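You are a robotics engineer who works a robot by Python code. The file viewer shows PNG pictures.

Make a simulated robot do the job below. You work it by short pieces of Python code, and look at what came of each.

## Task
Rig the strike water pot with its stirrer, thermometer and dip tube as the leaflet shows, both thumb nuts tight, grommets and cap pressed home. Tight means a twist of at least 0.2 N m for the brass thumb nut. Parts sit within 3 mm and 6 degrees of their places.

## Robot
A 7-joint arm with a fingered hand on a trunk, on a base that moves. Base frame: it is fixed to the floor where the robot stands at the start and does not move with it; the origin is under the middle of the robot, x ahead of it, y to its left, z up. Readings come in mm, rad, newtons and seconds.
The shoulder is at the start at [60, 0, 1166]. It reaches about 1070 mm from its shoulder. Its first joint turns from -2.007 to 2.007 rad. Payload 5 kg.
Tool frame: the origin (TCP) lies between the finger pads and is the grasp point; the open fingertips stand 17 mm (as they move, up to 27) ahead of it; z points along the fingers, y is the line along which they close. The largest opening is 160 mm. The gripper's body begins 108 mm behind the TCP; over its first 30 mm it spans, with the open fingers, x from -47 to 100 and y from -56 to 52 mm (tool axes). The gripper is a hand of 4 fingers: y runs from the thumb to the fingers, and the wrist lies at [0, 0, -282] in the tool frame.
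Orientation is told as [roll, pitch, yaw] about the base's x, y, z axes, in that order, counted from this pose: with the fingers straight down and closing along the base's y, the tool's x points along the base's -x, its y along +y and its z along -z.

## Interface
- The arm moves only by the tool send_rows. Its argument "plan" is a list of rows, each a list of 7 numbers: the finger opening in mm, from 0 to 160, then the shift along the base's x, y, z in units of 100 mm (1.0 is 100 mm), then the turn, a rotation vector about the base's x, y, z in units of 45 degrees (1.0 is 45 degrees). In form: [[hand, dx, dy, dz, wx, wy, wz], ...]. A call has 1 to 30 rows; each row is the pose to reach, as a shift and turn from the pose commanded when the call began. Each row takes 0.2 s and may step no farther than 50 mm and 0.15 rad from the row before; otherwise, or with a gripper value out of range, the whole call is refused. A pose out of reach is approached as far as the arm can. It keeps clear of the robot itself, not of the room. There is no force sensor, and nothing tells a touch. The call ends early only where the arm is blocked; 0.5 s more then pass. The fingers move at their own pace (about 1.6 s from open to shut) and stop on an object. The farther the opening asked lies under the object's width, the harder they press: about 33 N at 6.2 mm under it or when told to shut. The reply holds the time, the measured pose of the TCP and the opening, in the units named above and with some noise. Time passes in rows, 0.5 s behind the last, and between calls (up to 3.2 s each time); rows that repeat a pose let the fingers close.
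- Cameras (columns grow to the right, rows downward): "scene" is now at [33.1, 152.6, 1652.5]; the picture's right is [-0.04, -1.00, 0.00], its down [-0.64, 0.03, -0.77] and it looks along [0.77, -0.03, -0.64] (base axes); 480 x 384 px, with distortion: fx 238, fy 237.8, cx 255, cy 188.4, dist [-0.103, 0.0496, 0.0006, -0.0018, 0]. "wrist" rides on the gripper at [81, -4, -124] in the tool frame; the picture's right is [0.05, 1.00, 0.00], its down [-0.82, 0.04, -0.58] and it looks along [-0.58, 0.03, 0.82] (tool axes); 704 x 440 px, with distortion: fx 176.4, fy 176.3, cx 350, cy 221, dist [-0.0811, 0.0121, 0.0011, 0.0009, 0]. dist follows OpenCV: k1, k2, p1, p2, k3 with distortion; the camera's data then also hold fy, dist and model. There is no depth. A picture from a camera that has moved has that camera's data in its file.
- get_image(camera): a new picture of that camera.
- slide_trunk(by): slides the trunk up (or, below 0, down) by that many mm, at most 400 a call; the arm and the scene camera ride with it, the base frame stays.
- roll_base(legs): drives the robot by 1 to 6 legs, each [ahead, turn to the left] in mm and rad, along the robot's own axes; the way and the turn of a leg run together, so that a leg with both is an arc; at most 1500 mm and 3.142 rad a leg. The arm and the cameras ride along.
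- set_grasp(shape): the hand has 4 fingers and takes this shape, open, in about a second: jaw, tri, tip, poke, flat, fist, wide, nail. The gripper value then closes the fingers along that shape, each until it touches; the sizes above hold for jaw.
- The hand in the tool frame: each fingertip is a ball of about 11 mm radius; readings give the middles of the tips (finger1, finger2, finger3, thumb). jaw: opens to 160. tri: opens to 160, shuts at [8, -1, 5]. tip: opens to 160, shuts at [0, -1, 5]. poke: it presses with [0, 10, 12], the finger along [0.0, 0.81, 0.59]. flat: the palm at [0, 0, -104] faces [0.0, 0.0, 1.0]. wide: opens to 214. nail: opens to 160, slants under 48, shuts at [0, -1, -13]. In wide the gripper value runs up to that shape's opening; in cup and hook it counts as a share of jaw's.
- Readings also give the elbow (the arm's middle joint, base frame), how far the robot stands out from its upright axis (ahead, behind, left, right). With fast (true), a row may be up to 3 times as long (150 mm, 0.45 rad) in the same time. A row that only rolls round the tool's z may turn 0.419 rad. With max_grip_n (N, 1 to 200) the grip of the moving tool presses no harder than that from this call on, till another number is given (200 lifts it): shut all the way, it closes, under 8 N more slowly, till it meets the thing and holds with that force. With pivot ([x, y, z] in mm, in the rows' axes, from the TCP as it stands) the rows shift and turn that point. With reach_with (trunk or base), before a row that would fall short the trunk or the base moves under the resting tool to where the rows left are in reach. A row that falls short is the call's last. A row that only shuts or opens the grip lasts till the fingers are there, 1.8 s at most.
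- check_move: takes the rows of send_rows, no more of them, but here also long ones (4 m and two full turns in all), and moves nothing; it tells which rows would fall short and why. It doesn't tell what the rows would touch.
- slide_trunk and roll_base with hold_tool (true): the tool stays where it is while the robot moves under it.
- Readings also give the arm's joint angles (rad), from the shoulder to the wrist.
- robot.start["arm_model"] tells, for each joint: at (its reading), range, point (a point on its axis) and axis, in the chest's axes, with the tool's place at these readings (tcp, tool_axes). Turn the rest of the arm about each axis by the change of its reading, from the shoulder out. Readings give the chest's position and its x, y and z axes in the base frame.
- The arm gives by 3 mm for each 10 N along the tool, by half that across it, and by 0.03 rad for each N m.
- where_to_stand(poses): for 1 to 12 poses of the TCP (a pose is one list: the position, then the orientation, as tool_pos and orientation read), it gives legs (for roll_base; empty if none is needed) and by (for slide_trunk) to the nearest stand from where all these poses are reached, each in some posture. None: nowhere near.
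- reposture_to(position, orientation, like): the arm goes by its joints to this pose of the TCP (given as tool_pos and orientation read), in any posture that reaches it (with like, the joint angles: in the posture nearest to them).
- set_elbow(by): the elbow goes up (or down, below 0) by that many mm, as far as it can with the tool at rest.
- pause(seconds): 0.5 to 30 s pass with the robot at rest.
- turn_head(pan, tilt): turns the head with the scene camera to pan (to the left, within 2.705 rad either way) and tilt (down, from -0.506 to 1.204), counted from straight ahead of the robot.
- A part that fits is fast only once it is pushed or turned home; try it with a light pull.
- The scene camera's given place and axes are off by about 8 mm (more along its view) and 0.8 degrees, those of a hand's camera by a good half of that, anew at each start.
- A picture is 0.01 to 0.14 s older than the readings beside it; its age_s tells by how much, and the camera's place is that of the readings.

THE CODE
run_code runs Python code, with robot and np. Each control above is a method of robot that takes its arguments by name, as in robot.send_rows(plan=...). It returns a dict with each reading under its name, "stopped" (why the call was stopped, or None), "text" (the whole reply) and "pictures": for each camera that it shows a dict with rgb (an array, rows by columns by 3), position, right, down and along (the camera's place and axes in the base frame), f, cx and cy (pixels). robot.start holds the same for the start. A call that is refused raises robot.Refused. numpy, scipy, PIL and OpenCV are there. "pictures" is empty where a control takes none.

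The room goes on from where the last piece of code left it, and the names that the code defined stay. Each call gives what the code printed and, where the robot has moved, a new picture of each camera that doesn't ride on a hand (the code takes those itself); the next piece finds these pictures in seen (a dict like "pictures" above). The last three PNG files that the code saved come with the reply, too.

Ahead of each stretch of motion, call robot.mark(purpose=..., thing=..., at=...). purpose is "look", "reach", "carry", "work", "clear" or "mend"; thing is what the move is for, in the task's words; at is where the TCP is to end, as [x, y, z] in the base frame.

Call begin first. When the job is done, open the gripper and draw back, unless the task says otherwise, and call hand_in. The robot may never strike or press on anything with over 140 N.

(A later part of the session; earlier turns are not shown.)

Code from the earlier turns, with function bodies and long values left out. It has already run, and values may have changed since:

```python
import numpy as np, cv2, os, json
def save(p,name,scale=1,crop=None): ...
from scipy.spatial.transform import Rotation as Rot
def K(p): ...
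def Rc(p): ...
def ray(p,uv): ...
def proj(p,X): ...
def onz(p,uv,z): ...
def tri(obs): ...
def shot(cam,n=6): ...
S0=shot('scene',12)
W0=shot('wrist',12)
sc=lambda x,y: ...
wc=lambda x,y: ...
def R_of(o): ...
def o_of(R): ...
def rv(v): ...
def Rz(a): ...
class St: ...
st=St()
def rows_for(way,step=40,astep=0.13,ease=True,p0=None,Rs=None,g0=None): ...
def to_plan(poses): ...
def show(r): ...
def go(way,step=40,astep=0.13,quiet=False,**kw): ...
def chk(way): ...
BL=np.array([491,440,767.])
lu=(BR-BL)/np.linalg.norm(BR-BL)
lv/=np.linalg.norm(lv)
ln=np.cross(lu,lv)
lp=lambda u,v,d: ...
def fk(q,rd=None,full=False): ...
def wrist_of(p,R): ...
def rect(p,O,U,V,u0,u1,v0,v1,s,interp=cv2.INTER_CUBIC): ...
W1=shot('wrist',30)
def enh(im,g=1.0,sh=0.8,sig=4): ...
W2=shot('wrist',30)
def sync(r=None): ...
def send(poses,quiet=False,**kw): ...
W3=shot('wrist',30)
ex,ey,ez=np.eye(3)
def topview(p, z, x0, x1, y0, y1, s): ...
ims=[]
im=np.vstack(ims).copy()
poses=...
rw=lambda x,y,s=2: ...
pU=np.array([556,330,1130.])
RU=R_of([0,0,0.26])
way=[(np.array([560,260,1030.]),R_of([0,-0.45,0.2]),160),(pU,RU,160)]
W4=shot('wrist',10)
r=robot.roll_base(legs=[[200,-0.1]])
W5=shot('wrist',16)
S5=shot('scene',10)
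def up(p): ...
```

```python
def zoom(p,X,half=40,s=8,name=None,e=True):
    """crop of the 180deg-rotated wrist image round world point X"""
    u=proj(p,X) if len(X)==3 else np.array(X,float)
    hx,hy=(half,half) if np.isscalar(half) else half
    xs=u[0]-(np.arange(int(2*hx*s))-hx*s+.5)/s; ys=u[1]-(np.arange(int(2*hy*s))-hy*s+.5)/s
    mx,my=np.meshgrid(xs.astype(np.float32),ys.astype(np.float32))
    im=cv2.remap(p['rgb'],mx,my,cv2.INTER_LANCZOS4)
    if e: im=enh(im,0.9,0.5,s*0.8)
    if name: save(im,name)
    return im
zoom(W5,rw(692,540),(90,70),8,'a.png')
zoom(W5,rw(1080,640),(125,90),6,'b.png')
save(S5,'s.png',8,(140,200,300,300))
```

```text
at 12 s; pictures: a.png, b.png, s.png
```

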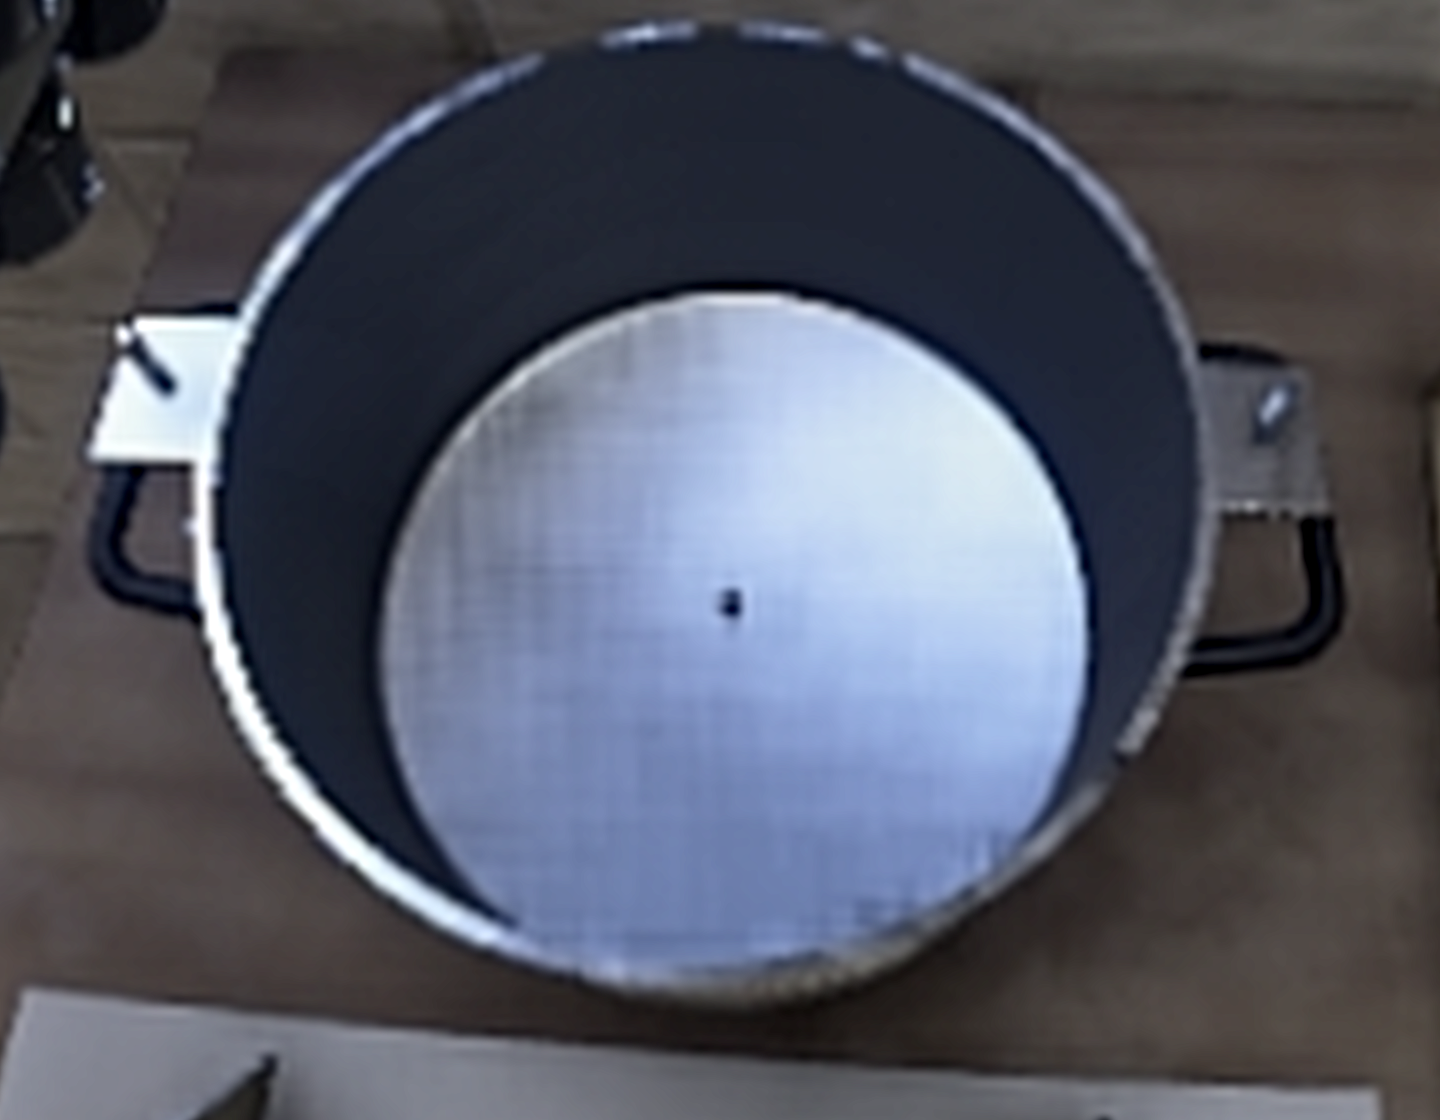

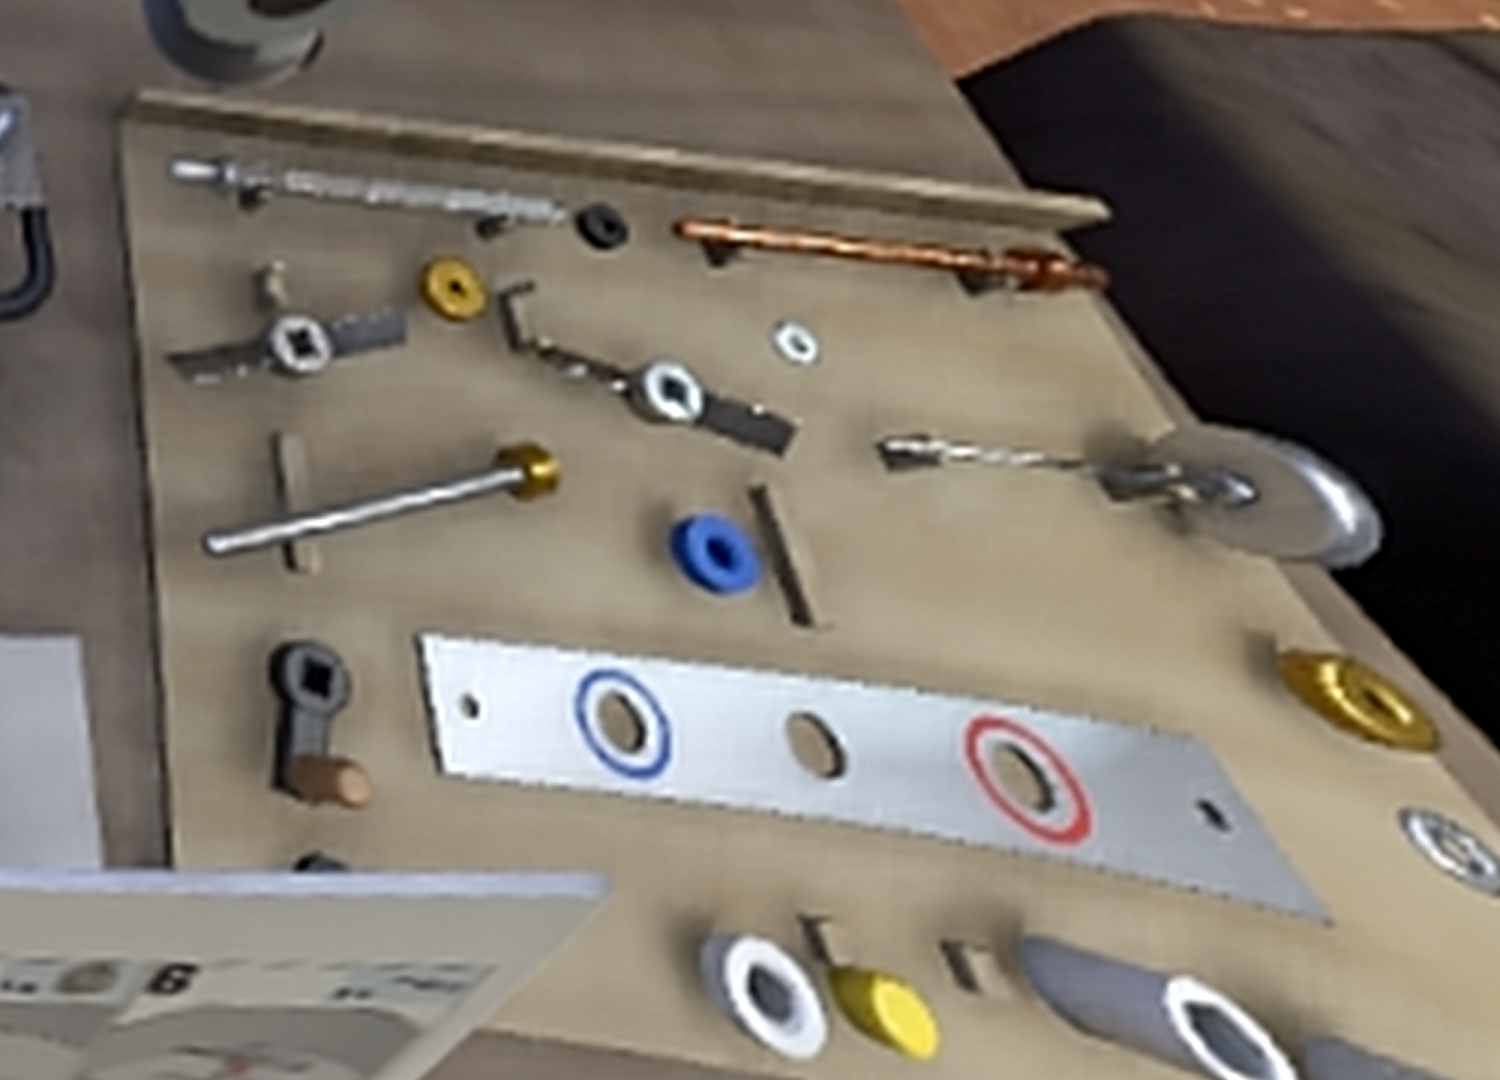

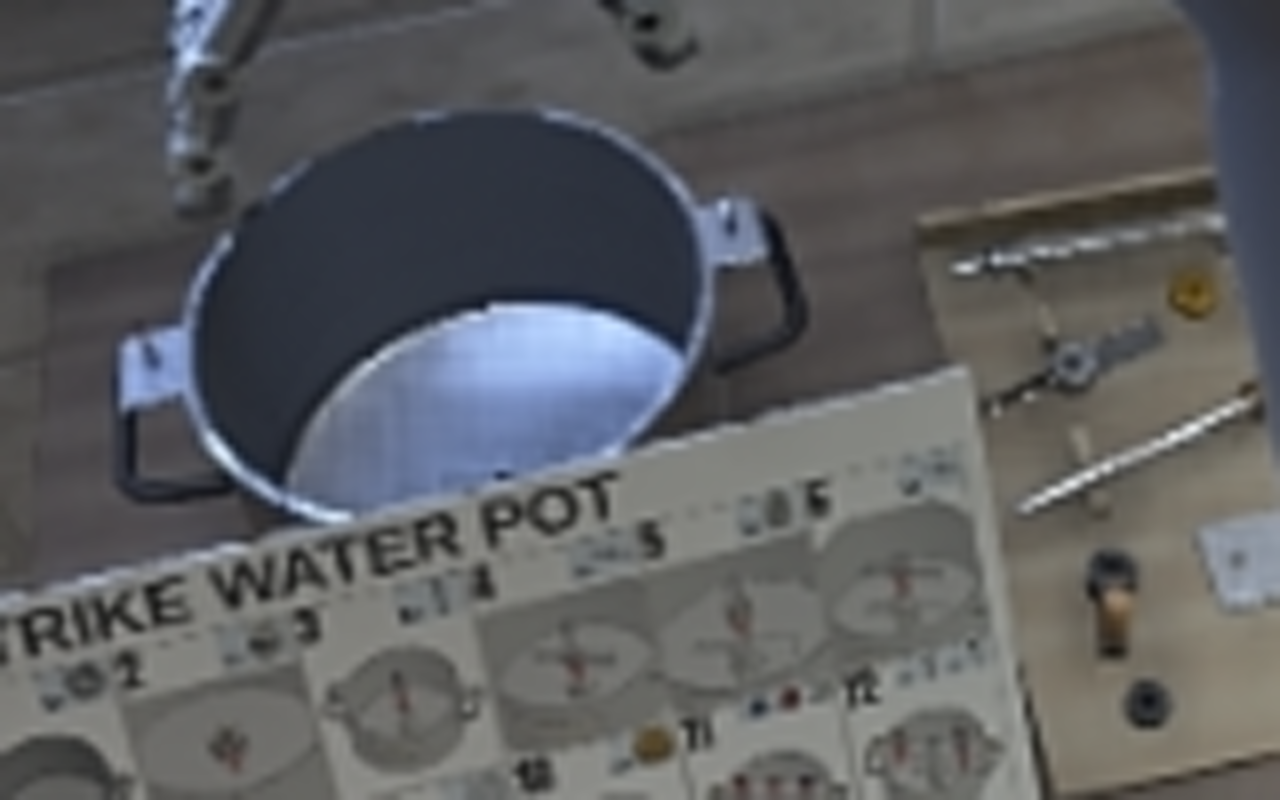

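```python
ps=[robot.get_image(camera='wrist')['pictures']['wrist'] for i in range(6)]
for p in ps: print(p['position'],np.round(p['along'],4).tolist(),np.round(p['right'],4).tolist(),p['age_s'])
print('pixel noise',np.std([p['rgb'].astype(float) for p in ps],0).mean())
def Rcn(p):
    U,_,Vt=np.linalg.svd(Rc(p)); return U@Vt
logs=[(W0,robot.start)]+[(w,l[3]) for w,l in zip([W1,W2,W3,W4],st.log)]+[(W5,st.last)]
for w,rd in logs:
    Rt=R_of(rd['orientation']); pt=np.array(rd['tool_pos'])
    pf,Rf=fk(rd['joint angles'],rd)
    print('tool:',Rt.T@(w['position']-pt),np.round(Rot.from_matrix(Rt.T@Rcn(w).T).as_rotvec(),4).tolist(),' fk:',Rf.T@(w['position']-pf),np.round(Rot.from_matrix(Rf.T@Rcn(w).T).as_rotvec(),4).tolist())
for w,l in zip([W1,W2,W3,W4],st.log):
    print('cmd:',l[1].T@(w['position']-l[0]),np.round(Rot.from_matrix(l[1].T@Rcn(w).T).as_rotvec(),4).tolist())
print([m for m in dir(robot) if not m.startswith('_')])
```

```text
[ 705.2  243.6 1253.3] [0.5616, 0.1294, -0.8172] [-0.211, 0.9774, 0.0098] 0.027
[ 705.2  243.6 1253.3] [0.5616, 0.1294, -0.8172] [-0.211, 0.9774, 0.0098] 0.027
[ 705.2  243.6 1253.3] [0.5616, 0.1294, -0.8172] [-0.211, 0.9774, 0.0098] 0.027
[ 705.2  243.6 1253.3] [0.5616, 0.1294, -0.8172] [-0.211, 0.9774, 0.0098] 0.027
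[ 705.2  243.6 1253.3] [0.5616, 0.1294, -0.8172] [-0.211, 0.9774, 0.0098] 0.027
[ 705.2  243.6 1253.3] [0.5616, 0.1294, -0.8172] [-0.211, 0.9774, 0.0098] 0.027
pixel noise 2.849927017090304
tool: [  81.96   -5.74 -122.06] [-0.4909, -0.4654, 1.4681]  fk: [  82.71   -4.66 -123.6 ] [-0.4904, -0.468, 1.4671]
tool: [  83.13   -6.65 -124.76] [-0.4881, -0.4663, 1.4676]  fk: [  82.13   -5.46 -125.45] [-0.49, -0.4671, 1.4683]
tool: [  81.49   -6.46 -124.94] [-0.4919, -0.4614, 1.4678]  fk: [  81.37   -4.86 -124.46] [-0.4905, -0.4666, 1.4674]
tool: [  81.96   -3.69 -124.4 ] [-0.4882, -0.4664, 1.4653]  fk: [  81.33   -3.78 -124.03] [-0.4899, -0.4692, 1.4657]
tool: [  82.82   -5.61 -122.35] [-0.4926, -0.4645, 1.4684]  fk: [  82.27   -3.86 -123.75] [-0.4924, -0.4646, 1.4668]
tool: [  81.38   -5.27 -124.88] [-0.4905, -0.4652, 1.4651]  fk: [  81.95   -6.   -122.71] [-0.4912, -0.464, 1.4654]
cmd: [  84.05   -5.84 -124.18] [-0.4889, -0.4709, 1.4725]
cmd: [   9.65   -0.34 -132.99] [-0.4853, -0.4654, 1.464]
cmd: [  82.75   -5.11 -124.73] [-0.4958, -0.4675, 1.4695]
cmd: [  83.33   -7.12 -123.4 ] [-0.4986, -0.4594, 1.4727]
['Refused', 'start']
at 12 s; pictures: none, as the robot has not moved
```

```python
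V={'W0':W0,'W4':W4,'W5':W5}
def snap(name,n=16):
    p=shot('wrist',n); p['cmd']=(st.p.copy(),st.R.copy(),st.g); p['rd']={k:v for k,v in st.last.items() if k not in('pictures','text')}
    V[name]=p; return p
def Rv(yaw,tilt=0.): return Rz(yaw)@R_of([0,-tilt,0])
robot.mark(purpose='reach',thing='foot bearing',at=[697.,-375.,800.])
go([((850,120,1100),Rv(0.1),160),((890,-40,960),Rv(0.0),160)])
snap('T1')
go([((870,-300,920),Rv(-0.35),160)])
snap('T2')
save(up(V['T1']),'a.png',2); save(up(V['T2']),'b.png',2)
```

```text
t 15.3 pos [888.2, -39.4, 962.9] ori [-0.001, 0.0, 0.003] w 159.9 err [-1.8  0.6  2.9] stopped None q [0.209, 0.749, 0.403, 1.456, -0.644, 1.175, -1.721]
t 17.7 pos [868.5, -300.2, 922.4] ori [0.001, -0.003, -0.348] w 159.9 err [-1.5 -0.2  2.4] stopped None q [0.508, 0.888, 0.283, 1.278, -0.581, 1.183, -1.834]
at 18 s; pictures: scene, a.png, b.png
```

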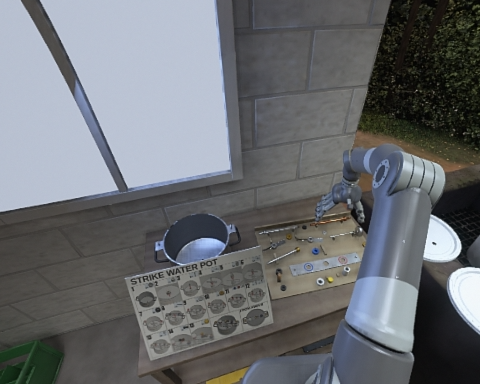

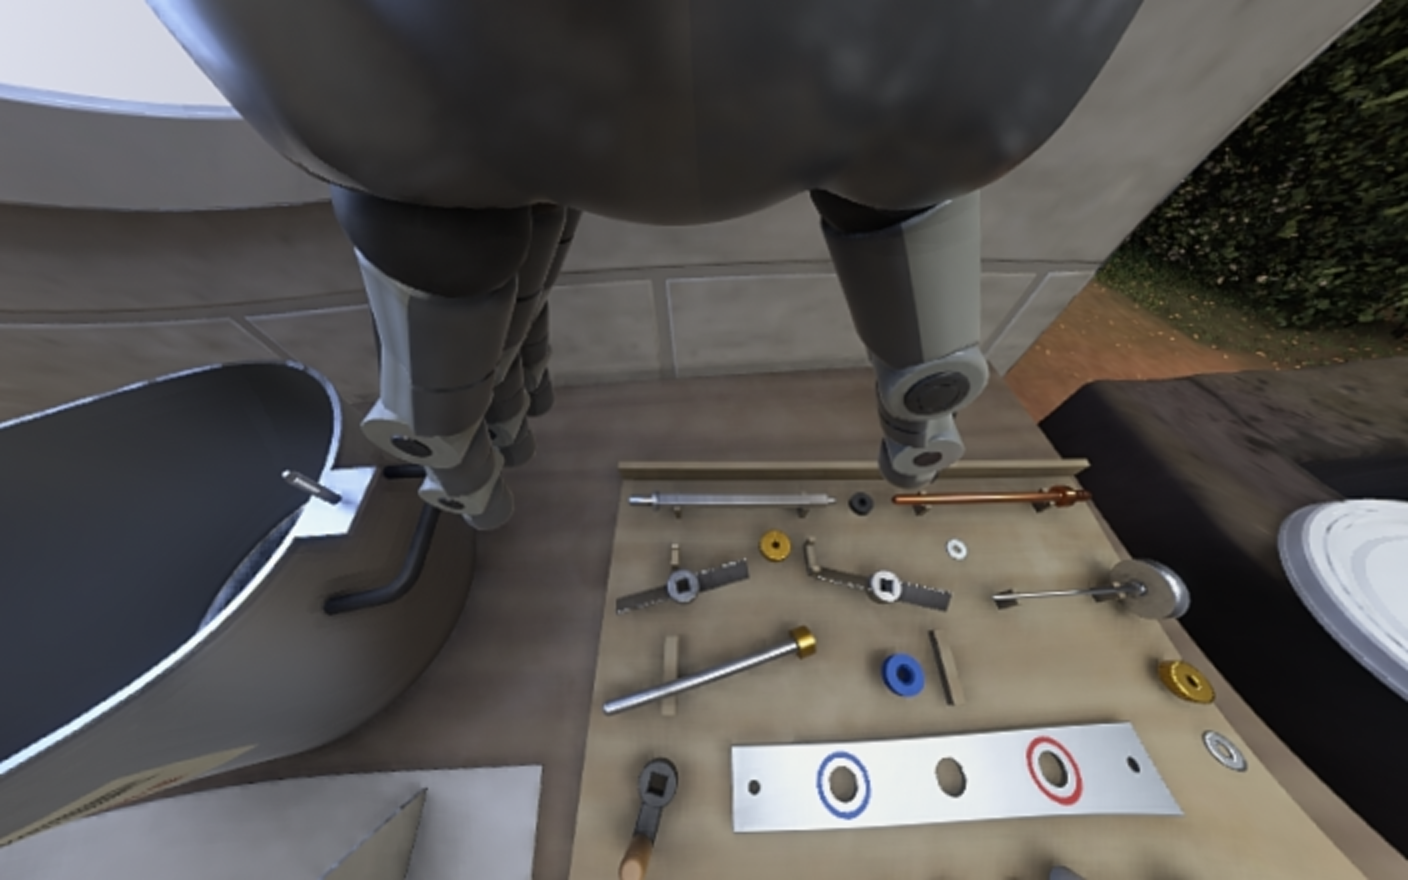

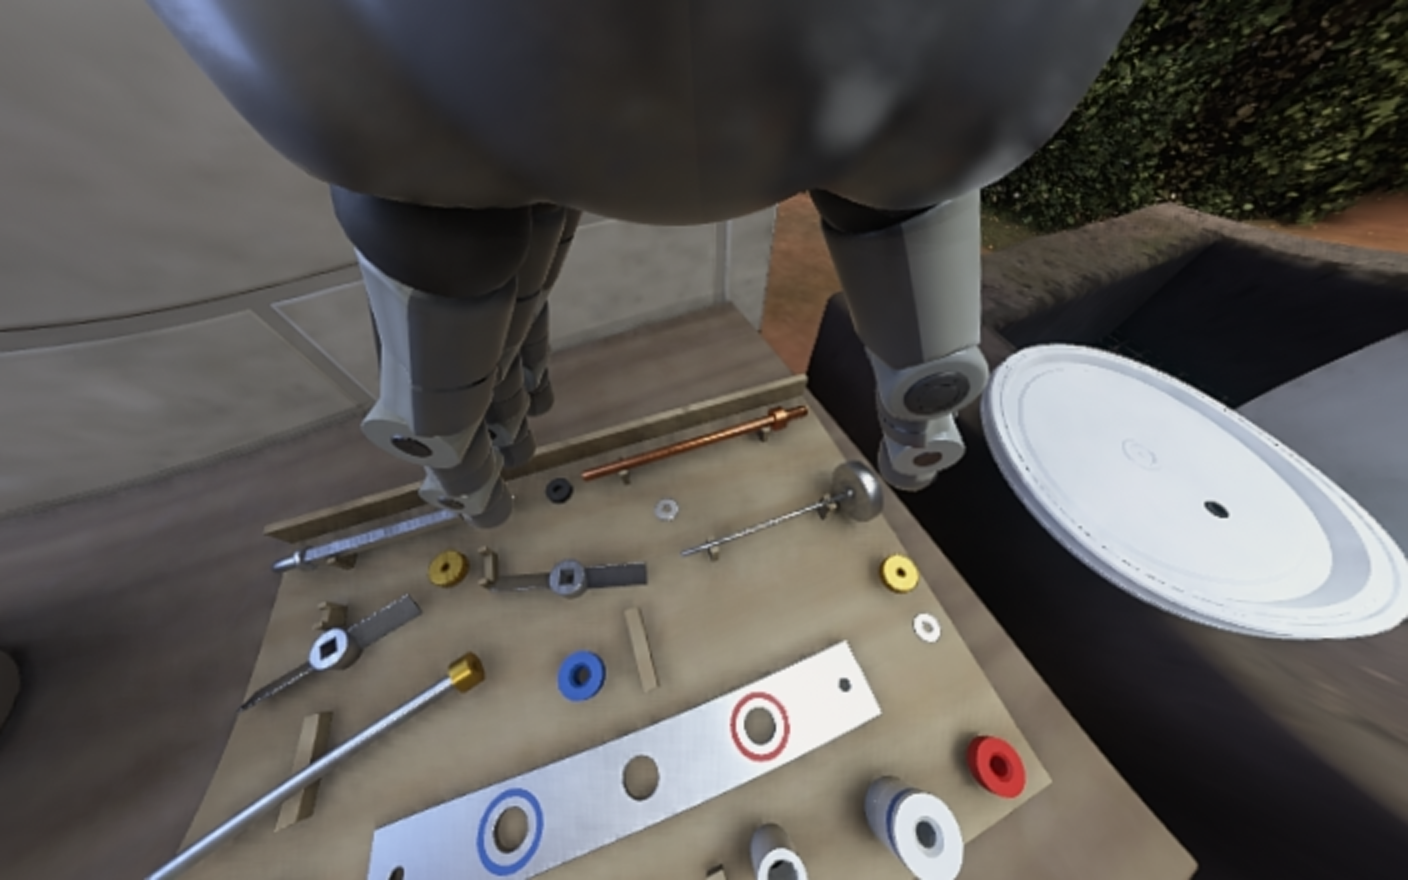

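```python
go([((715,-375,880),Rv(0.0),100)])
snap('T3')
save(up(V['T3']),'a.png',2)
from scipy.optimize import least_squares
from scipy.ndimage import map_coordinates, gaussian_filter1d
pts0={'blue':{'T1':(843,785),'T2':(511,831),'W5':(1038,702)},'red':{'T1':(1054,769),'T2':(759,726),'W5':(1173,719)},'mid':{'T1':(951,777),'T2':(641,777),'W5':(1102,709)},
'hR':{'T1':(1133,764),'T2':(845,685),'W5':(1234,732)},'hL':{'T1':(754,787),'W5':(987,695),'T2':(397,877)},'w1':{'T1':(957,549),'T2':(667,510),'W5':(1096,575)},'w2':{'T1':(1224,750),'T2':(927,628),'W5':(1317,744)},
'nut1':{'T1':(775,545),'T2':(446,567),'W5':(982,556)},'nut2':{'T1':(1192,681),'T2':(900,572)},'gblue':{'T1':(905,675),'T2':(581,676),'W5':(1069,644)},
'pad1':{'T1':(683,585),'T2':(328,649),'W5':(931,575)},'pad2':{'T1':(886,585),'T2':(567,578),'W5':(1054,591)},'blk2':{'T1':(862,502),'T2':(558,489),'W5':(1032,535)},
'crank':{'T1':(658,783),'W5':(934,687)},'studRb':{'T1':(336,499),'W5':(829,507)}}
P={}
for n,o in pts0.items():
    X,e=tri([(V[k],rw(*u)) for k,u in o.items()]); P[n]=X; print(n,X,[x.tolist() for x in e])
```

```text
t 19.3 pos [713.7, -372.9, 881.4] ori [-0.004, -0.005, 0.001] w 97.4 err [-1.3  2.1  1.4] stopped None q [0.845, 0.759, 0.372, 1.689, -0.607, 0.885, -2.192]
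blue [ 744.39 -144.84  765.32] [[0.0, 0.0], [-0.0, -0.4], [0.1, 0.2]]
red [ 753.87 -300.59  766.97] [[0.3, 0.3], [0.0, -0.0], [-0.2, -0.2]]
mid [ 749.25 -223.18  764.65] [[0.4, 0.3], [-0.2, -0.4], [-0.2, 0.1]]
hR [ 756.83 -364.93  762.88] [[0.6, -0.0], [0.1, 0.3], [-0.6, -0.2]]
hL [742.15 -82.97 765.51] [[0.0, 0.4], [-0.0, -0.0], [0.2, -0.6]]
w1 [ 918.22 -280.29  762.14] [[0.3, -0.1], [-0.1, -0.1], [-0.2, 0.1]]
w2 [ 768.56 -442.25  759.52] [[0.6, 0.2], [0.3, 0.3], [-1.0, -0.6]]
nut1 [ 913.37 -102.11  773.75] [[0.1, 0.3], [-0.1, -0.6], [-0.1, 0.1]]
nut2 [ 809.7  -437.01  774.22] [[0.1, 0.2], [-0.1, -0.1]]
gblue [ 813.73 -197.78  773.53] [[0.8, 0.4], [-0.2, 0.1], [-0.5, -0.3]]
pad1 [873.05 -22.8  776.99] [[0.2, -0.2], [-0.2, -0.4], [-0.1, 0.3]]
pad2 [ 880.09 -195.69  775.11] [[0.4, -0.4], [-0.2, -0.1], [-0.2, 0.3]]
blk2 [ 961.9  -192.14  768.31] [[0.2, 0.0], [-0.1, -0.2], [-0.2, 0.1]]
crank [740.84 -17.33 768.51] [[-0.1, -0.2], [0.1, 0.1]]
studRb [870.   156.54 925.22] [[-0.1, 0.8], [0.0, -0.4]]
at 19 s; pictures: scene, a.png
```

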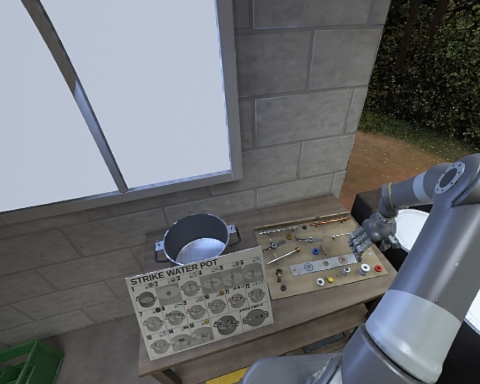

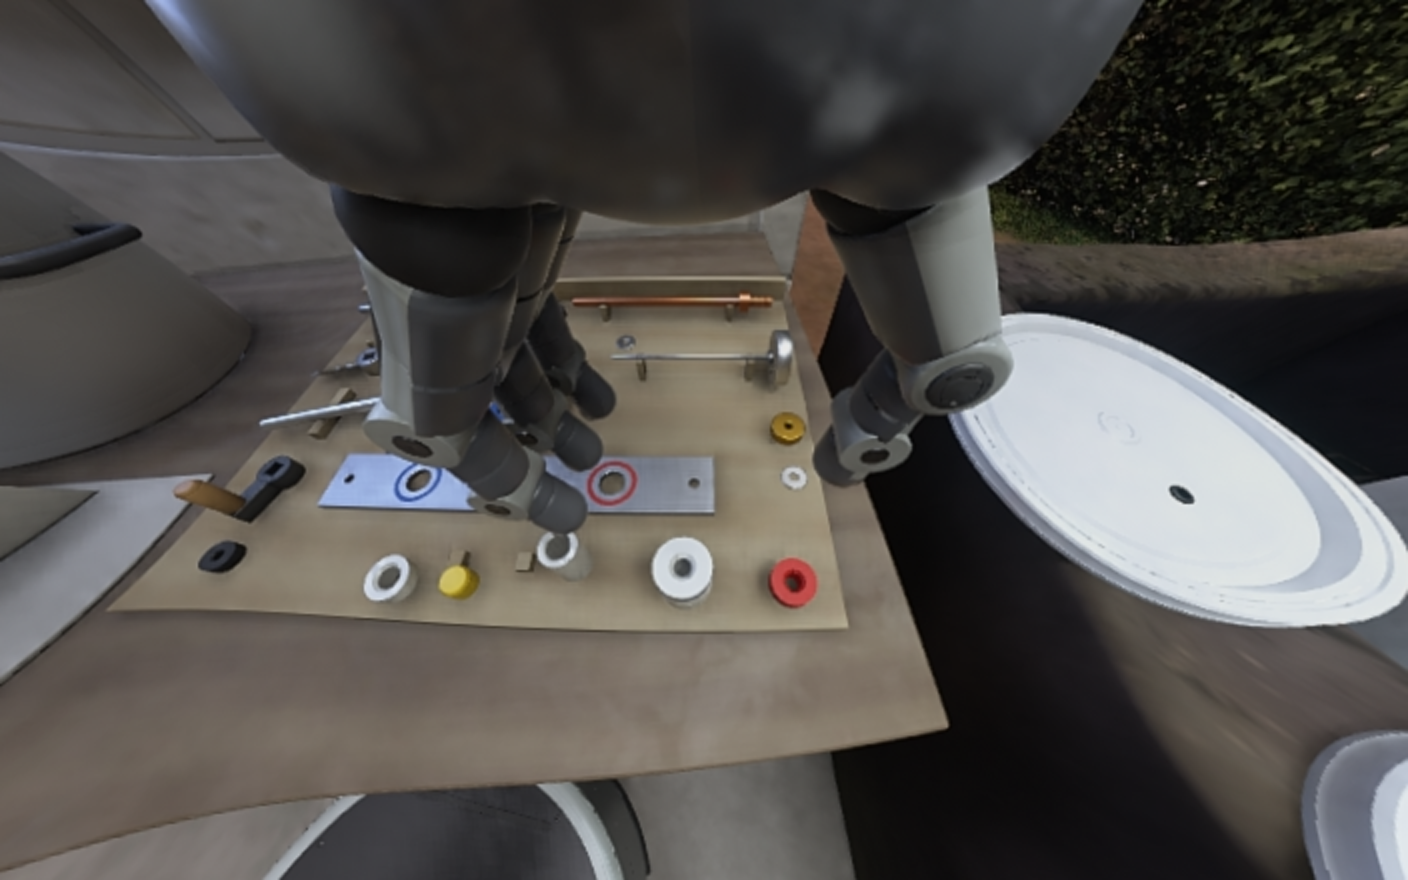

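```python
def samp(img,uv):
    return np.stack([map_coordinates(img[...,c],[uv[...,1],uv[...,0]],order=3,mode='nearest',prefilter=False) for c in range(3)],-1)
from scipy.ndimage import spline_filter
def coef(p):
    if '_c' not in p: p['_c']=np.stack([spline_filter(p['rgb'][...,c].astype(float),3) for c in range(3)],-1)
    return p['_c']
def basis(n):
    n=np.array(n,float); n/=np.linalg.norm(n); a=np.array([1.,0,0]) if abs(n[0])<.9 else np.array([0,1.,0]); a=a-n*(a@n); a/=np.linalg.norm(a); return a,np.cross(n,a)
def circ(c,r,ang,n=(0,0,1)):
    a,b=basis(n); return np.array(c)+r*(np.outer(np.cos(ang),a)+np.outer(np.sin(ang),b))
def edges(p,U,N,rng,col=None):
    """sub-pixel edge along normals N (px); col: expected colour change going outward"""
    t=np.arange(-rng-.5,rng+.51,0.1); pr=samp(coef(p),U[:,None,:]+t[None,:,None]*N[:,None,:])
    g=gaussian_filter1d(pr,3,axis=1,order=1,mode='nearest')*10
    g=np.linalg.norm(g,axis=2) if col is None else g@(np.array(col,float)/np.linalg.norm(col))
    g=g[:,5:-5]; t=t[5:-5]; i=g.argmax(1); ok=(i>0)&(i<len(t)-1); i=np.clip(i,1,len(t)-2); k=np.arange(len(U))
    a,b,c=g[k,i-1],g[k,i],g[k,i+1]; d=t[i]+0.1*0.5*(a-c)/np.where(a-2*b+c<-1e-9,a-2*b+c,-1e9)
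    return d,b*ok
def cn(p,c,r,ang,n):
    U=proj(p,circ(c,r,ang,n)); T=proj(p,circ(c,r,ang+1e-3,n))-U; N=np.c_[T[:,1],-T[:,0]]; N/=np.linalg.norm(N,axis=1)[:,None]
    s=np.sign(((proj(p,circ(c,r+.1,ang,n))-U)*N).sum(1)); return U,N*s[:,None]
def fitc(p,c,r,col=None,rng=2.,arc=None,fixr=False,n=(0,0,1),gmin=6,it=4):
    c=np.array(c,float); a,b=basis(n)
    ang=np.linspace(0,2*np.pi,60,endpoint=False) if arc is None else np.concatenate([np.radians(np.arange(x,y,4.)) for x,y in arc])
    for k in range(it):
        U,N=cn(p,c,r,ang,n); ins=(U[:,0]>2)&(U[:,0]<p['rgb'].shape[1]-3)&(U[:,1]>2)&(U[:,1]<p['rgb'].shape[0]-3)
        d,g=edges(p,U,N,max(1.,rng*0.7**k),col); m=(g>gmin)&ins
        if m.sum()<8: return c,r,9.,0.,U
        E=U+d[:,None]*N; w=np.sqrt(np.minimum(g/np.median(g[m]),1.5))[m]
        f=lambda x:((proj(p,circ(c+a*x[0]+b*x[1],r+(0 if fixr else x[2]),ang[m],n))-E[m])*N[m]).sum(1)*w
        s=least_squares(f,[0,0,0],loss='soft_l1',f_scale=0.15); c=c+a*s.x[0]+b*s.x[1]; r=r+(0 if fixr else s.x[2])
    return c,r,float(np.median(abs(s.fun))*1.48),m.mean(),E[m]
def tv(p,c,half,s=10,yaw=0.):
    """top view rectified on the plane z=c[2], x up, y left"""
    U=Rz(yaw)@-ey; W=Rz(yaw)@ex
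    return enh(rect(p,np.array(c,float),U,W,-half,half,-half,half,s,cv2.INTER_LANCZOS4),0.9,0.3,s*.8)
def tile(ims,nc):
    h=max(i.shape[0] for i in ims); w=max(i.shape[1] for i in ims); nr=-(-len(ims)//nc); o=np.zeros((h*nr,w*nc,3),np.uint8)
    for k,i in enumerate(ims): o[k//nc*h:k//nc*h+i.shape[0],k%nc*w:k%nc*w+i.shape[1]]=i
    return o
for n,o in {'bearing':{'T2':(926,835),'T3':(682,568),'W0':None},'gred':{'T2':(998,766),'T3':(794,583)},'sleeve':{'T2':(781,871),'T3':(558,549),'W5':(1241,807)},'cap':{'T3':(455,582),'W5':(1130,798)},'bush':{'T3':(388,578),'W5':(1088,792)},'blk1':{'T3':(219,556),'W5':(937,752)}}.items():
    X,e=tri([(V[k],rw(*u)) for k,u in o.items() if u]); P[n]=X; print(n,X,[x.tolist() for x in e])
names=['red','bearing','gred','sleeve','cap','bush','nut2','w2']
save(tile([tv(V[k],P[n],24,4) for k in ('T3','T2','T1','W5') for n in names],8),'a.png')
names=['blue','gblue','pad1','pad2','nut1','w1','blk2','crank']
save(tile([tv(V[k],P[n],24,4) for k in ('T3','T2','T1','W5') for n in names],8),'b.png')
```

```text
bearing [ 685.3  -361.91  797.65] [[0.4, -0.9], [-0.7, 0.4]]
gred [ 685.5  -431.89  771.69] [[0.3, -0.4], [-0.4, 0.2]]
sleeve [ 694.04 -286.17  794.42] [[-0.0, -3.9], [-1.7, 1.5], [1.2, 0.6]]
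cap [ 672.27 -211.87  771.92] [[-0.3, 0.7], [-0.1, -0.6]]
bush [ 669.01 -167.19  776.13] [[-0.2, 0.4], [-0.1, -0.4]]
blk1 [674.54 -16.12 766.65] [[-1.6, 1.7], [0.0, -1.4]]
code6:5: RuntimeWarning: invalid value encountered in divide
  lo,hi=np.percentile(f,0.3),np.percentile(f,99.7); return (np.clip((f-lo)/(hi-lo),0,1)**g*255).astype(np.uint8)
code6:5: RuntimeWarning: invalid value encountered in cast
  lo,hi=np.percentile(f,0.3),np.percentile(f,99.7); return (np.clip((f-lo)/(hi-lo),0,1)**g*255).astype(np.uint8)
at 19 s; pictures: a.png, b.png
```

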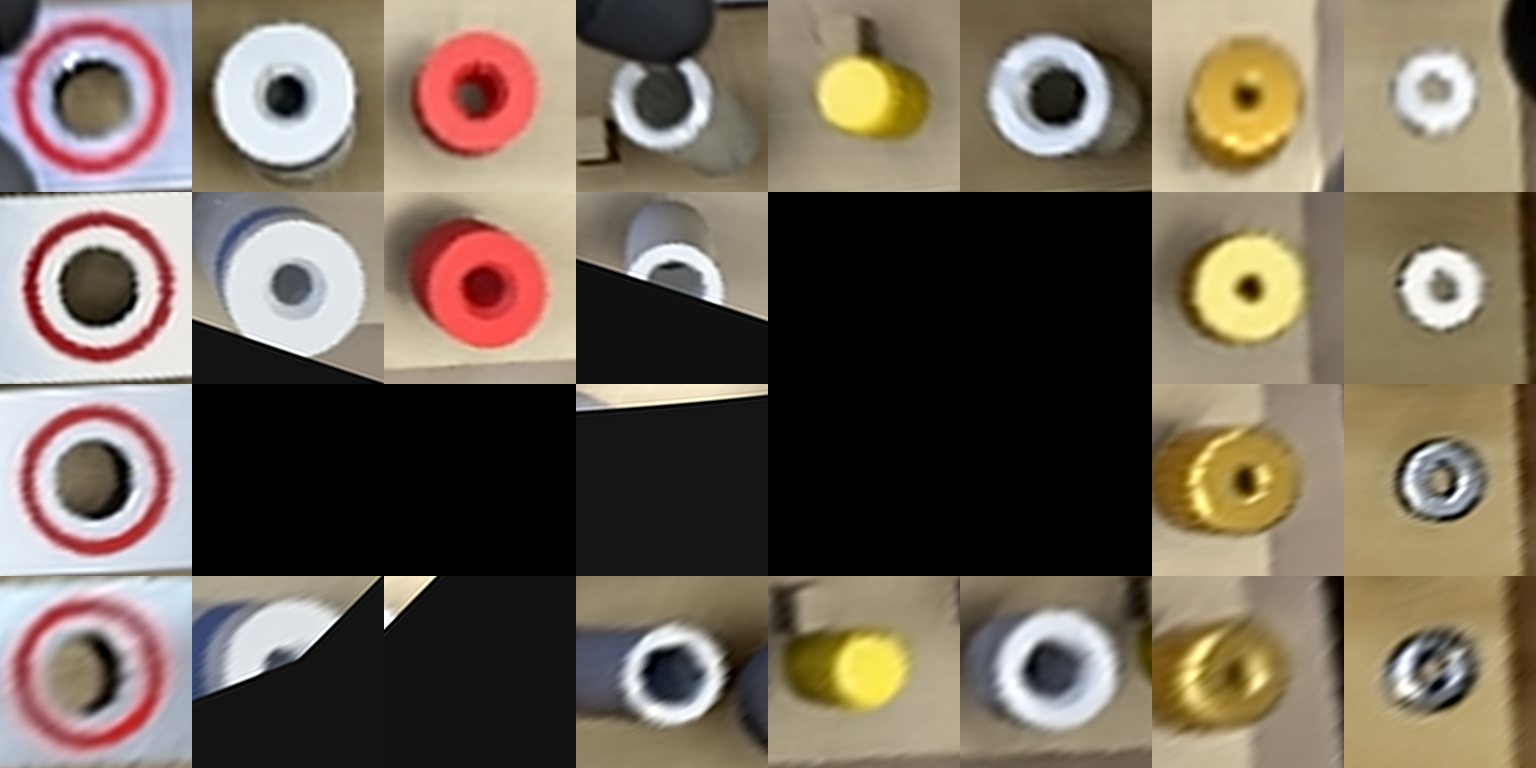

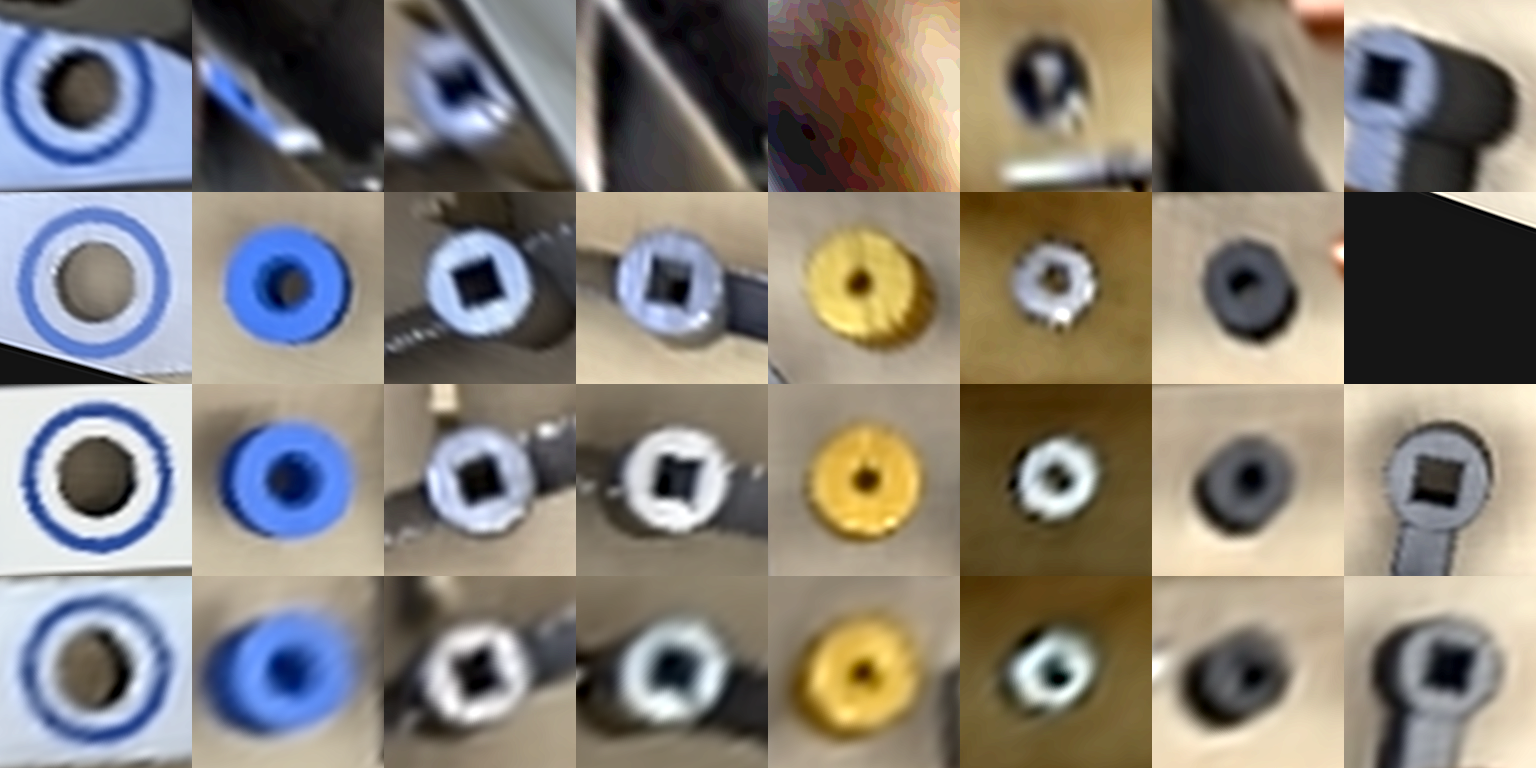

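```python
V.update({'W1':W1,'W2':W2,'W3':W3})
OBS={}  # name -> {view: uv}
def addc(n,views,r,col,rng=2.5,arc=None,c=None,verbose=True):
    out=[]
    for k in views:
        c0=P[n] if c is None else c
        cc,rr,rms,fr,E=fitc(V[k],c0,r,col,rng,arc)
        out.append('%s r%.2f e%.2f f%.1f d%s'%(k,rr,rms,fr,np.round(cc-c0,1)[:2]))
        if rms<0.3 and fr>0.5: OBS.setdefault(n,{})[k]=proj(V[k],cc)
    if verbose: print(n,' | '.join(out))
addc('red',['T1','T2','T3','W5','W0'],18.7,(0,1,1),2)
addc('blue',['T1','T2','T3','W5','W0'],18.7,(1,1,0),2)
addc('bearing',['T2','T3','W0'],17.5,(-1,-1,-1))
addc('bush',['T3','W5','W0'],15,(-1,-1,-1))
addc('sleeve',['T3','W5','W0'],12.5,(-1,-1,-1),3)
addc('pad1',['T1','T2','W5'],13,(-1,-1,-1))
addc('pad2',['T1','T2','W5'],13,(-1,-1,-1))
addc('w1',['T1','T2'],10,(-1,-1,-1))
addc('w2',['T2','T3'],10,(-1,-1,-1))
addc('cap',['T3','W5'],10,(-1,-1,0))
addc('crank',['T1','W5'],13,(-1,-1,-1))
# leaflet patches
def gray(im): return cv2.cvtColor(im,cv2.COLOR_RGB2GRAY).astype(np.float32)
s=3
RL={k:gray(rect(V[k],BL,lu,lv,-20,440,-20,320,s)) for k in('W1','W2','W3','W4')}
save(tile([RL[k].astype(np.uint8)[::2,::2,None].repeat(3,2) for k in RL],2),'a.png')
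```

```text
red T1 r18.67 e0.10 f1.0 d[-0.   0.3] | T2 r18.70 e0.12 f1.0 d[ 0.3 -0.5] | T3 r18.93 e0.11 f1.0 d[-0.3  1.1] | W5 r18.71 e0.15 f1.0 d[-0.3  2. ] | W0 r19.51 e0.15 f1.0 d[ 2.4 -1.5]
blue T1 r18.71 e0.13 f1.0 d[ 0.7 -0.3] | T2 r18.93 e0.10 f0.9 d[1.3 0.6] | T3 r19.05 e0.12 f0.9 d[1.8 4.7] | W5 r18.72 e0.14 f1.0 d[0.7 0.1] | W0 r19.82 e0.09 f1.0 d[4.5 0.4]
code18:30: RuntimeWarning: invalid value encountered in sqrt
  E=U+d[:,None]*N; w=np.sqrt(np.minimum(g/np.median(g[m]),1.5))[m]
bearing T2 r17.24 e0.21 f0.8 d[-0.2 -1.6] | T3 r17.54 e0.15 f1.0 d[0.6 0.8] | W0 r17.45 e0.18 f1.0 d[ 4.3 -2.3]
bush T3 r14.72 e0.13 f1.0 d[0.1 1.8] | W5 r14.63 e0.12 f1.0 d[ 0.6 -0.1] | W0 r14.72 e0.17 f1.0 d[ 2.6 -2.1]
sleeve T3 r12.25 e0.12 f0.8 d[-0.7  2.7] | W5 r12.08 e0.25 f1.0 d[-0.6 -0.3] | W0 r12.79 e0.14 f1.0 d[ 2.6 -1.5]
pad1 T1 r12.86 e0.19 f1.0 d[0. 0.] | T2 r12.68 e0.18 f1.0 d[1.2 0.4] | W5 r12.31 e0.20 f1.0 d[-0.3  1. ]
pad2 T1 r12.60 e0.15 f1.0 d[ 0.3 -0.8] | T2 r12.53 e0.43 f1.0 d[0.9 0.4] | W5 r12.41 e0.19 f1.0 d[ 0.  -0.2]
w1 T1 r9.17 e0.17 f1.0 d[ 0.6 -0.1] | T2 r9.33 e0.28 f1.0 d[1.4 0.2]
w2 T2 r9.73 e0.16 f1.0 d[ 0.2 -0.3] | T3 r9.52 e0.18 f1.0 d[1.3 1.2]
cap T3 r8.84 e0.12 f1.0 d[0.6 2.6] | W5 r8.58 e0.14 f1.0 d[ 0.4 -1.3]
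crank T1 r12.14 e0.15 f1.0 d[0.1 0.5] | W5 r11.23 e0.18 f0.8 d[ 0.7 -1. ]
at 19 s; pictures: a.png
```

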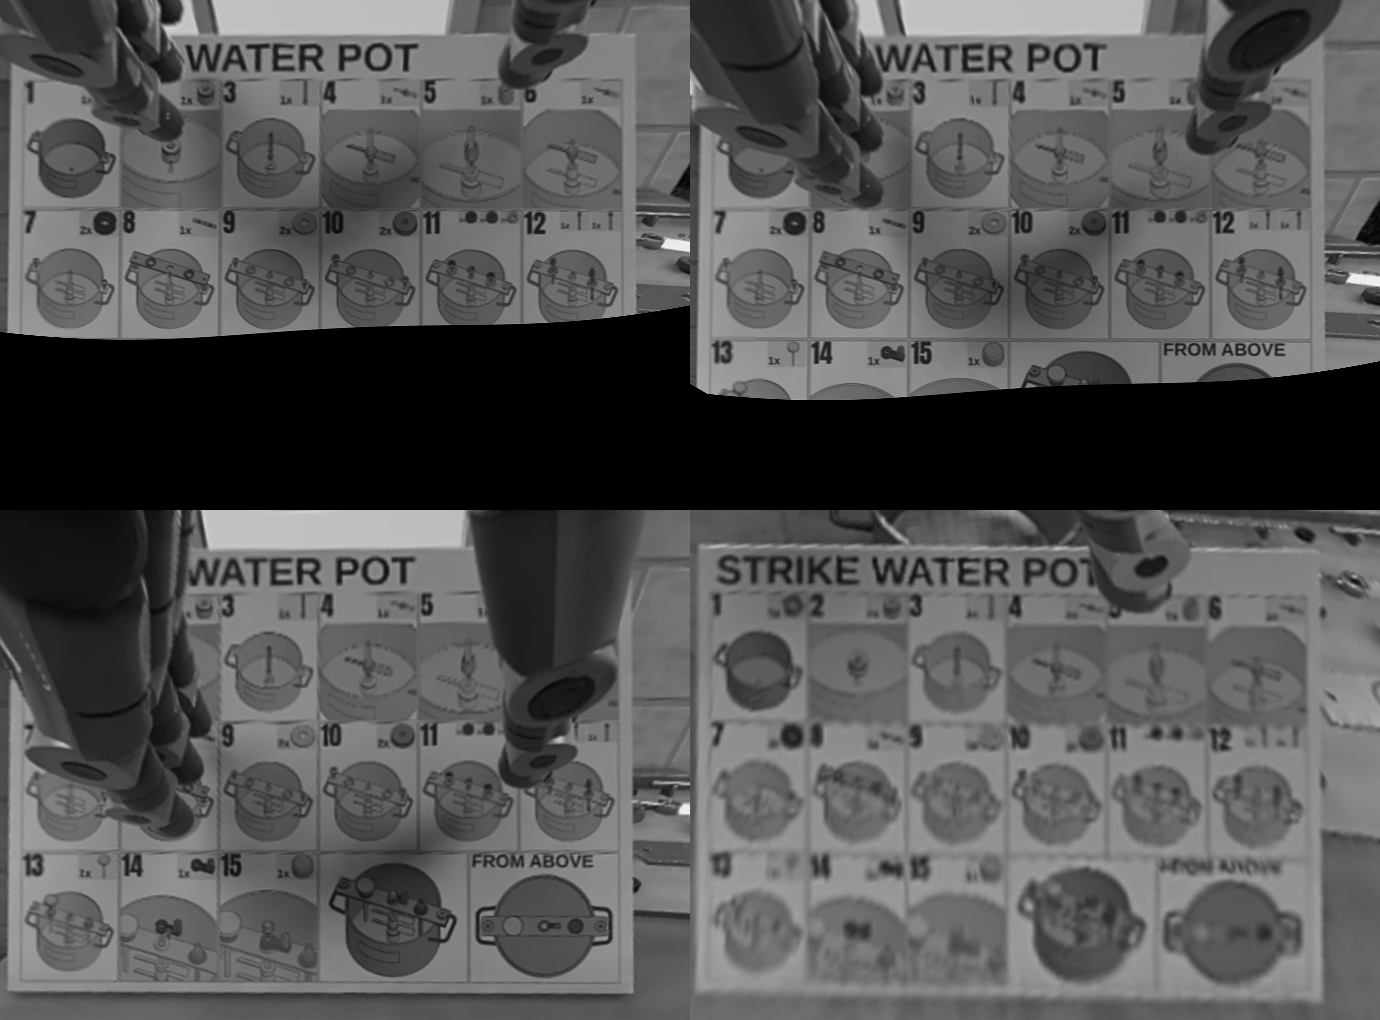

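```python
def bp(im,s1=3,s2=14): return cv2.GaussianBlur(im,(0,0),s1)-cv2.GaussianBlur(im,(0,0),s2)
def subpk(M):
    _,mx,_,(j,i)=cv2.minMaxLoc(M)
    if not(0<i<M.shape[0]-1 and 0<j<M.shape[1]-1): return 0,0,0
    dj=.5*(M[i,j-1]-M[i,j+1])/(M[i,j-1]-2*mx+M[i,j+1]); di=.5*(M[i-1,j]-M[i+1,j])/(M[i-1,j]-2*mx+M[i+1,j]); return mx,j+dj,i+di
RL={k:bp(np.log(gray(rect(V[k],BL,lu,lv,-20,440,-20,320,3))+10)) for k in('W1','W2','W3','W4','W0','W5')}
cnt={}
for k in list(OBS):
    if k.startswith('L'): del OBS[k]
for cy in range(130,900,95):
  for cx in range(130,1230,110):
    h=55;m=36
    T=RL['W4'][cy-h:cy+h,cx-h:cx+h]; o={'W4':(cx,cy)}
    for k in RL:
        if k=='W4': continue
        mx,j,i=subpk(cv2.matchTemplate(RL[k][cy-h-m:cy+h+m,cx-h-m:cx+h+m],T,cv2.TM_CCOEFF_NORMED))
        if mx>0.88: o[k]=(cx+j-m,cy+i-m)
    if len(o)>=3:
        n='L%d_%d'%(cx,cy); OBS[n]={k:proj(V[k],BL+lu*(-20+u/3)+lv*(320-v/3)) for k,(u,v) in o.items()}
        P[n]=BL+lu*(-20+cx/3)+lv*(320-cy/3)
        for k in o: cnt[k]=cnt.get(k,0)+1
print(cnt)
RAW={}
def raw(k):
    if k not in RAW: RAW[k]=(V[k]['position'].copy(),Rcn(V[k]))
    return RAW[k]
def apply(k,he,dv=np.zeros(6)):
    t,R=raw(k); p=dict(V[k]); R2=rv(he[3:]).T@R; t2=t+R.T@he[:3]+dv[:3]; R2=R2@rv(dv[3:]).T
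    p['position']=t2; p['right'],p['down'],p['along']=R2; return p
from scipy.sparse import lil_matrix
def ba(sp=0.6,sr=0.0015,spx=0.2,intr=False,obs=None):
    obs=obs or OBS
    names=[n for n in obs if len(obs[n])>=2]; views=sorted({k for n in names for k in obs[n]})
    idx={k:[i for i,n in enumerate(names) if k in obs[n]] for k in views}; uv={k:np.array([obs[names[i]][k] for i in idx[k]]) for k in views}
    nv=len(views)
    def f(x):
        he=x[:6]*[1,1,1,1e-3,1e-3,1e-3]; X=x[10+6*nv:].reshape(-1,3); r=[x[:3]/4,x[3:6]/8,x[6:10]/([2,2,2,2] if intr else 1e-3)]
        for j,k in enumerate(views):
            d=x[10+6*j:16+6*j]; p=apply(k,he,d*[1,1,1,1e-3,1e-3,1e-3]); p['f']+=x[6];p['fy']+=x[6];p['cx']+=x[7];p['cy']+=x[8]; p['dist']=p['dist']+[x[9]*1e-3,0,0,0,0]
            e=((proj(p,X[idx[k]])-uv[k])/spx).ravel(); e=np.sign(e)*np.sqrt(2*(np.sqrt(1+e*e)-1)*1.0+1e-12)
            r+=[d[:3]/sp,d[3:]*1e-3/sr,e]
        return np.concatenate(r)
    x0=np.r_[np.zeros(10+6*nv),np.array([P[n] for n in names]).ravel()]
    s=least_squares(f,x0,method='lm'); x=s.x; C=np.linalg.inv(s.jac.T@s.jac); sd=np.sqrt(np.diag(C))
    print('cost',2*s.cost,'dof',len(s.fun)-len(x),'he',x[:6],'+-',sd[:6],'intr',x[6:10],sd[6:10])
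    return x,views,names,sd
x,views,names,sd=ba(intr=True)
x,views,names,sd=ba(sp=0.05,sr=0.0001)
x,views,names,sd=ba()
for j,k in enumerate(views): print(k,x[10+6*j:16+6*j])
for n,X,s_ in zip(names,x[10+6*len(views):].reshape(-1,3),sd[10+6*len(views):].reshape(-1,3)):
    if n[0]!='L': print(n,X,s_)
```

```text
{'W4': 56, 'W1': 34, 'W2': 44, 'W3': 38, 'W0': 49}
cost 49.51529042836535 dof 305 he [-1.5  -1.18 -5.52  7.26  0.28 -2.65] +- [2.07 0.93 0.81 2.61 1.34 1.1 ] intr [ 0.11 -0.46 -0.79 -0.07] [0.3  0.26 0.32 0.47]
cost 482.15651088667437 dof 305 he [-3.88 -1.18 -6.55  4.94  0.85 -0.52] +- [0.55 0.22 0.12 0.67 0.24 0.25] intr [-0.  0. -0. -0.] [0. 0. 0. 0.]
cost 61.74803814577253 dof 305 he [-0.35 -0.67 -5.88  3.77  0.21 -3.03] +- [1.98 0.79 0.65 2.15 1.13 1.07] intr [-0. -0. -0. -0.] [0. 0. 0. 0.]
T1 [-0.38  0.2   0.03  0.58  0.72 -0.38]
T2 [-0.41 -0.36  0.11 -1.07  0.78  0.91]
T3 [ 0.65 -0.53 -0.48 -0.89 -0.56 -0.6 ]
W0 [ 0.55  0.69 -0.13  2.39  1.34 -0.51]
W1 [ 0.31  0.88 -0.01 -1.43 -0.86  0.57]
W2 [-0.26  0.08 -0.25 -1.26 -1.17  0.13]
W3 [-0.09 -0.96  0.05  0.34  0.92 -0.49]
W4 [-0.22 -0.15  0.62 -0.09 -1.25 -0.29]
W5 [-0.16  0.14  0.05  0.29  0.25 -1.3 ]
red [ 748.68 -301.26  771.8 ] [0.83 2.02 0.94]
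blue [ 739.94 -145.4   772.07] [0.82 2.07 0.85]
bearing [ 680.96 -362.91  805.21] [0.79 1.95 1.01]
bush [ 664.36 -169.17  781.74] [0.8  2.07 0.92]
sleeve [ 688.29 -286.55  801.39] [0.79 2.03 0.96]
pad1 [867.3  -23.37 782.06] [0.87 2.14 0.93]
pad2 [ 874.5  -196.    781.64] [0.99 2.39 2.02]
w1 [ 912.92 -279.56  768.29] [0.98 2.15 1.2 ]
w2 [ 763.89 -441.41  766.73] [0.93 2.   1.25]
cap [ 667.83 -213.6   779.21] [0.8  2.06 0.96]
crank [736.06 -18.13 777.37] [0.86 2.08 1.28]
at 19 s; pictures: none, as the robot has not moved
```

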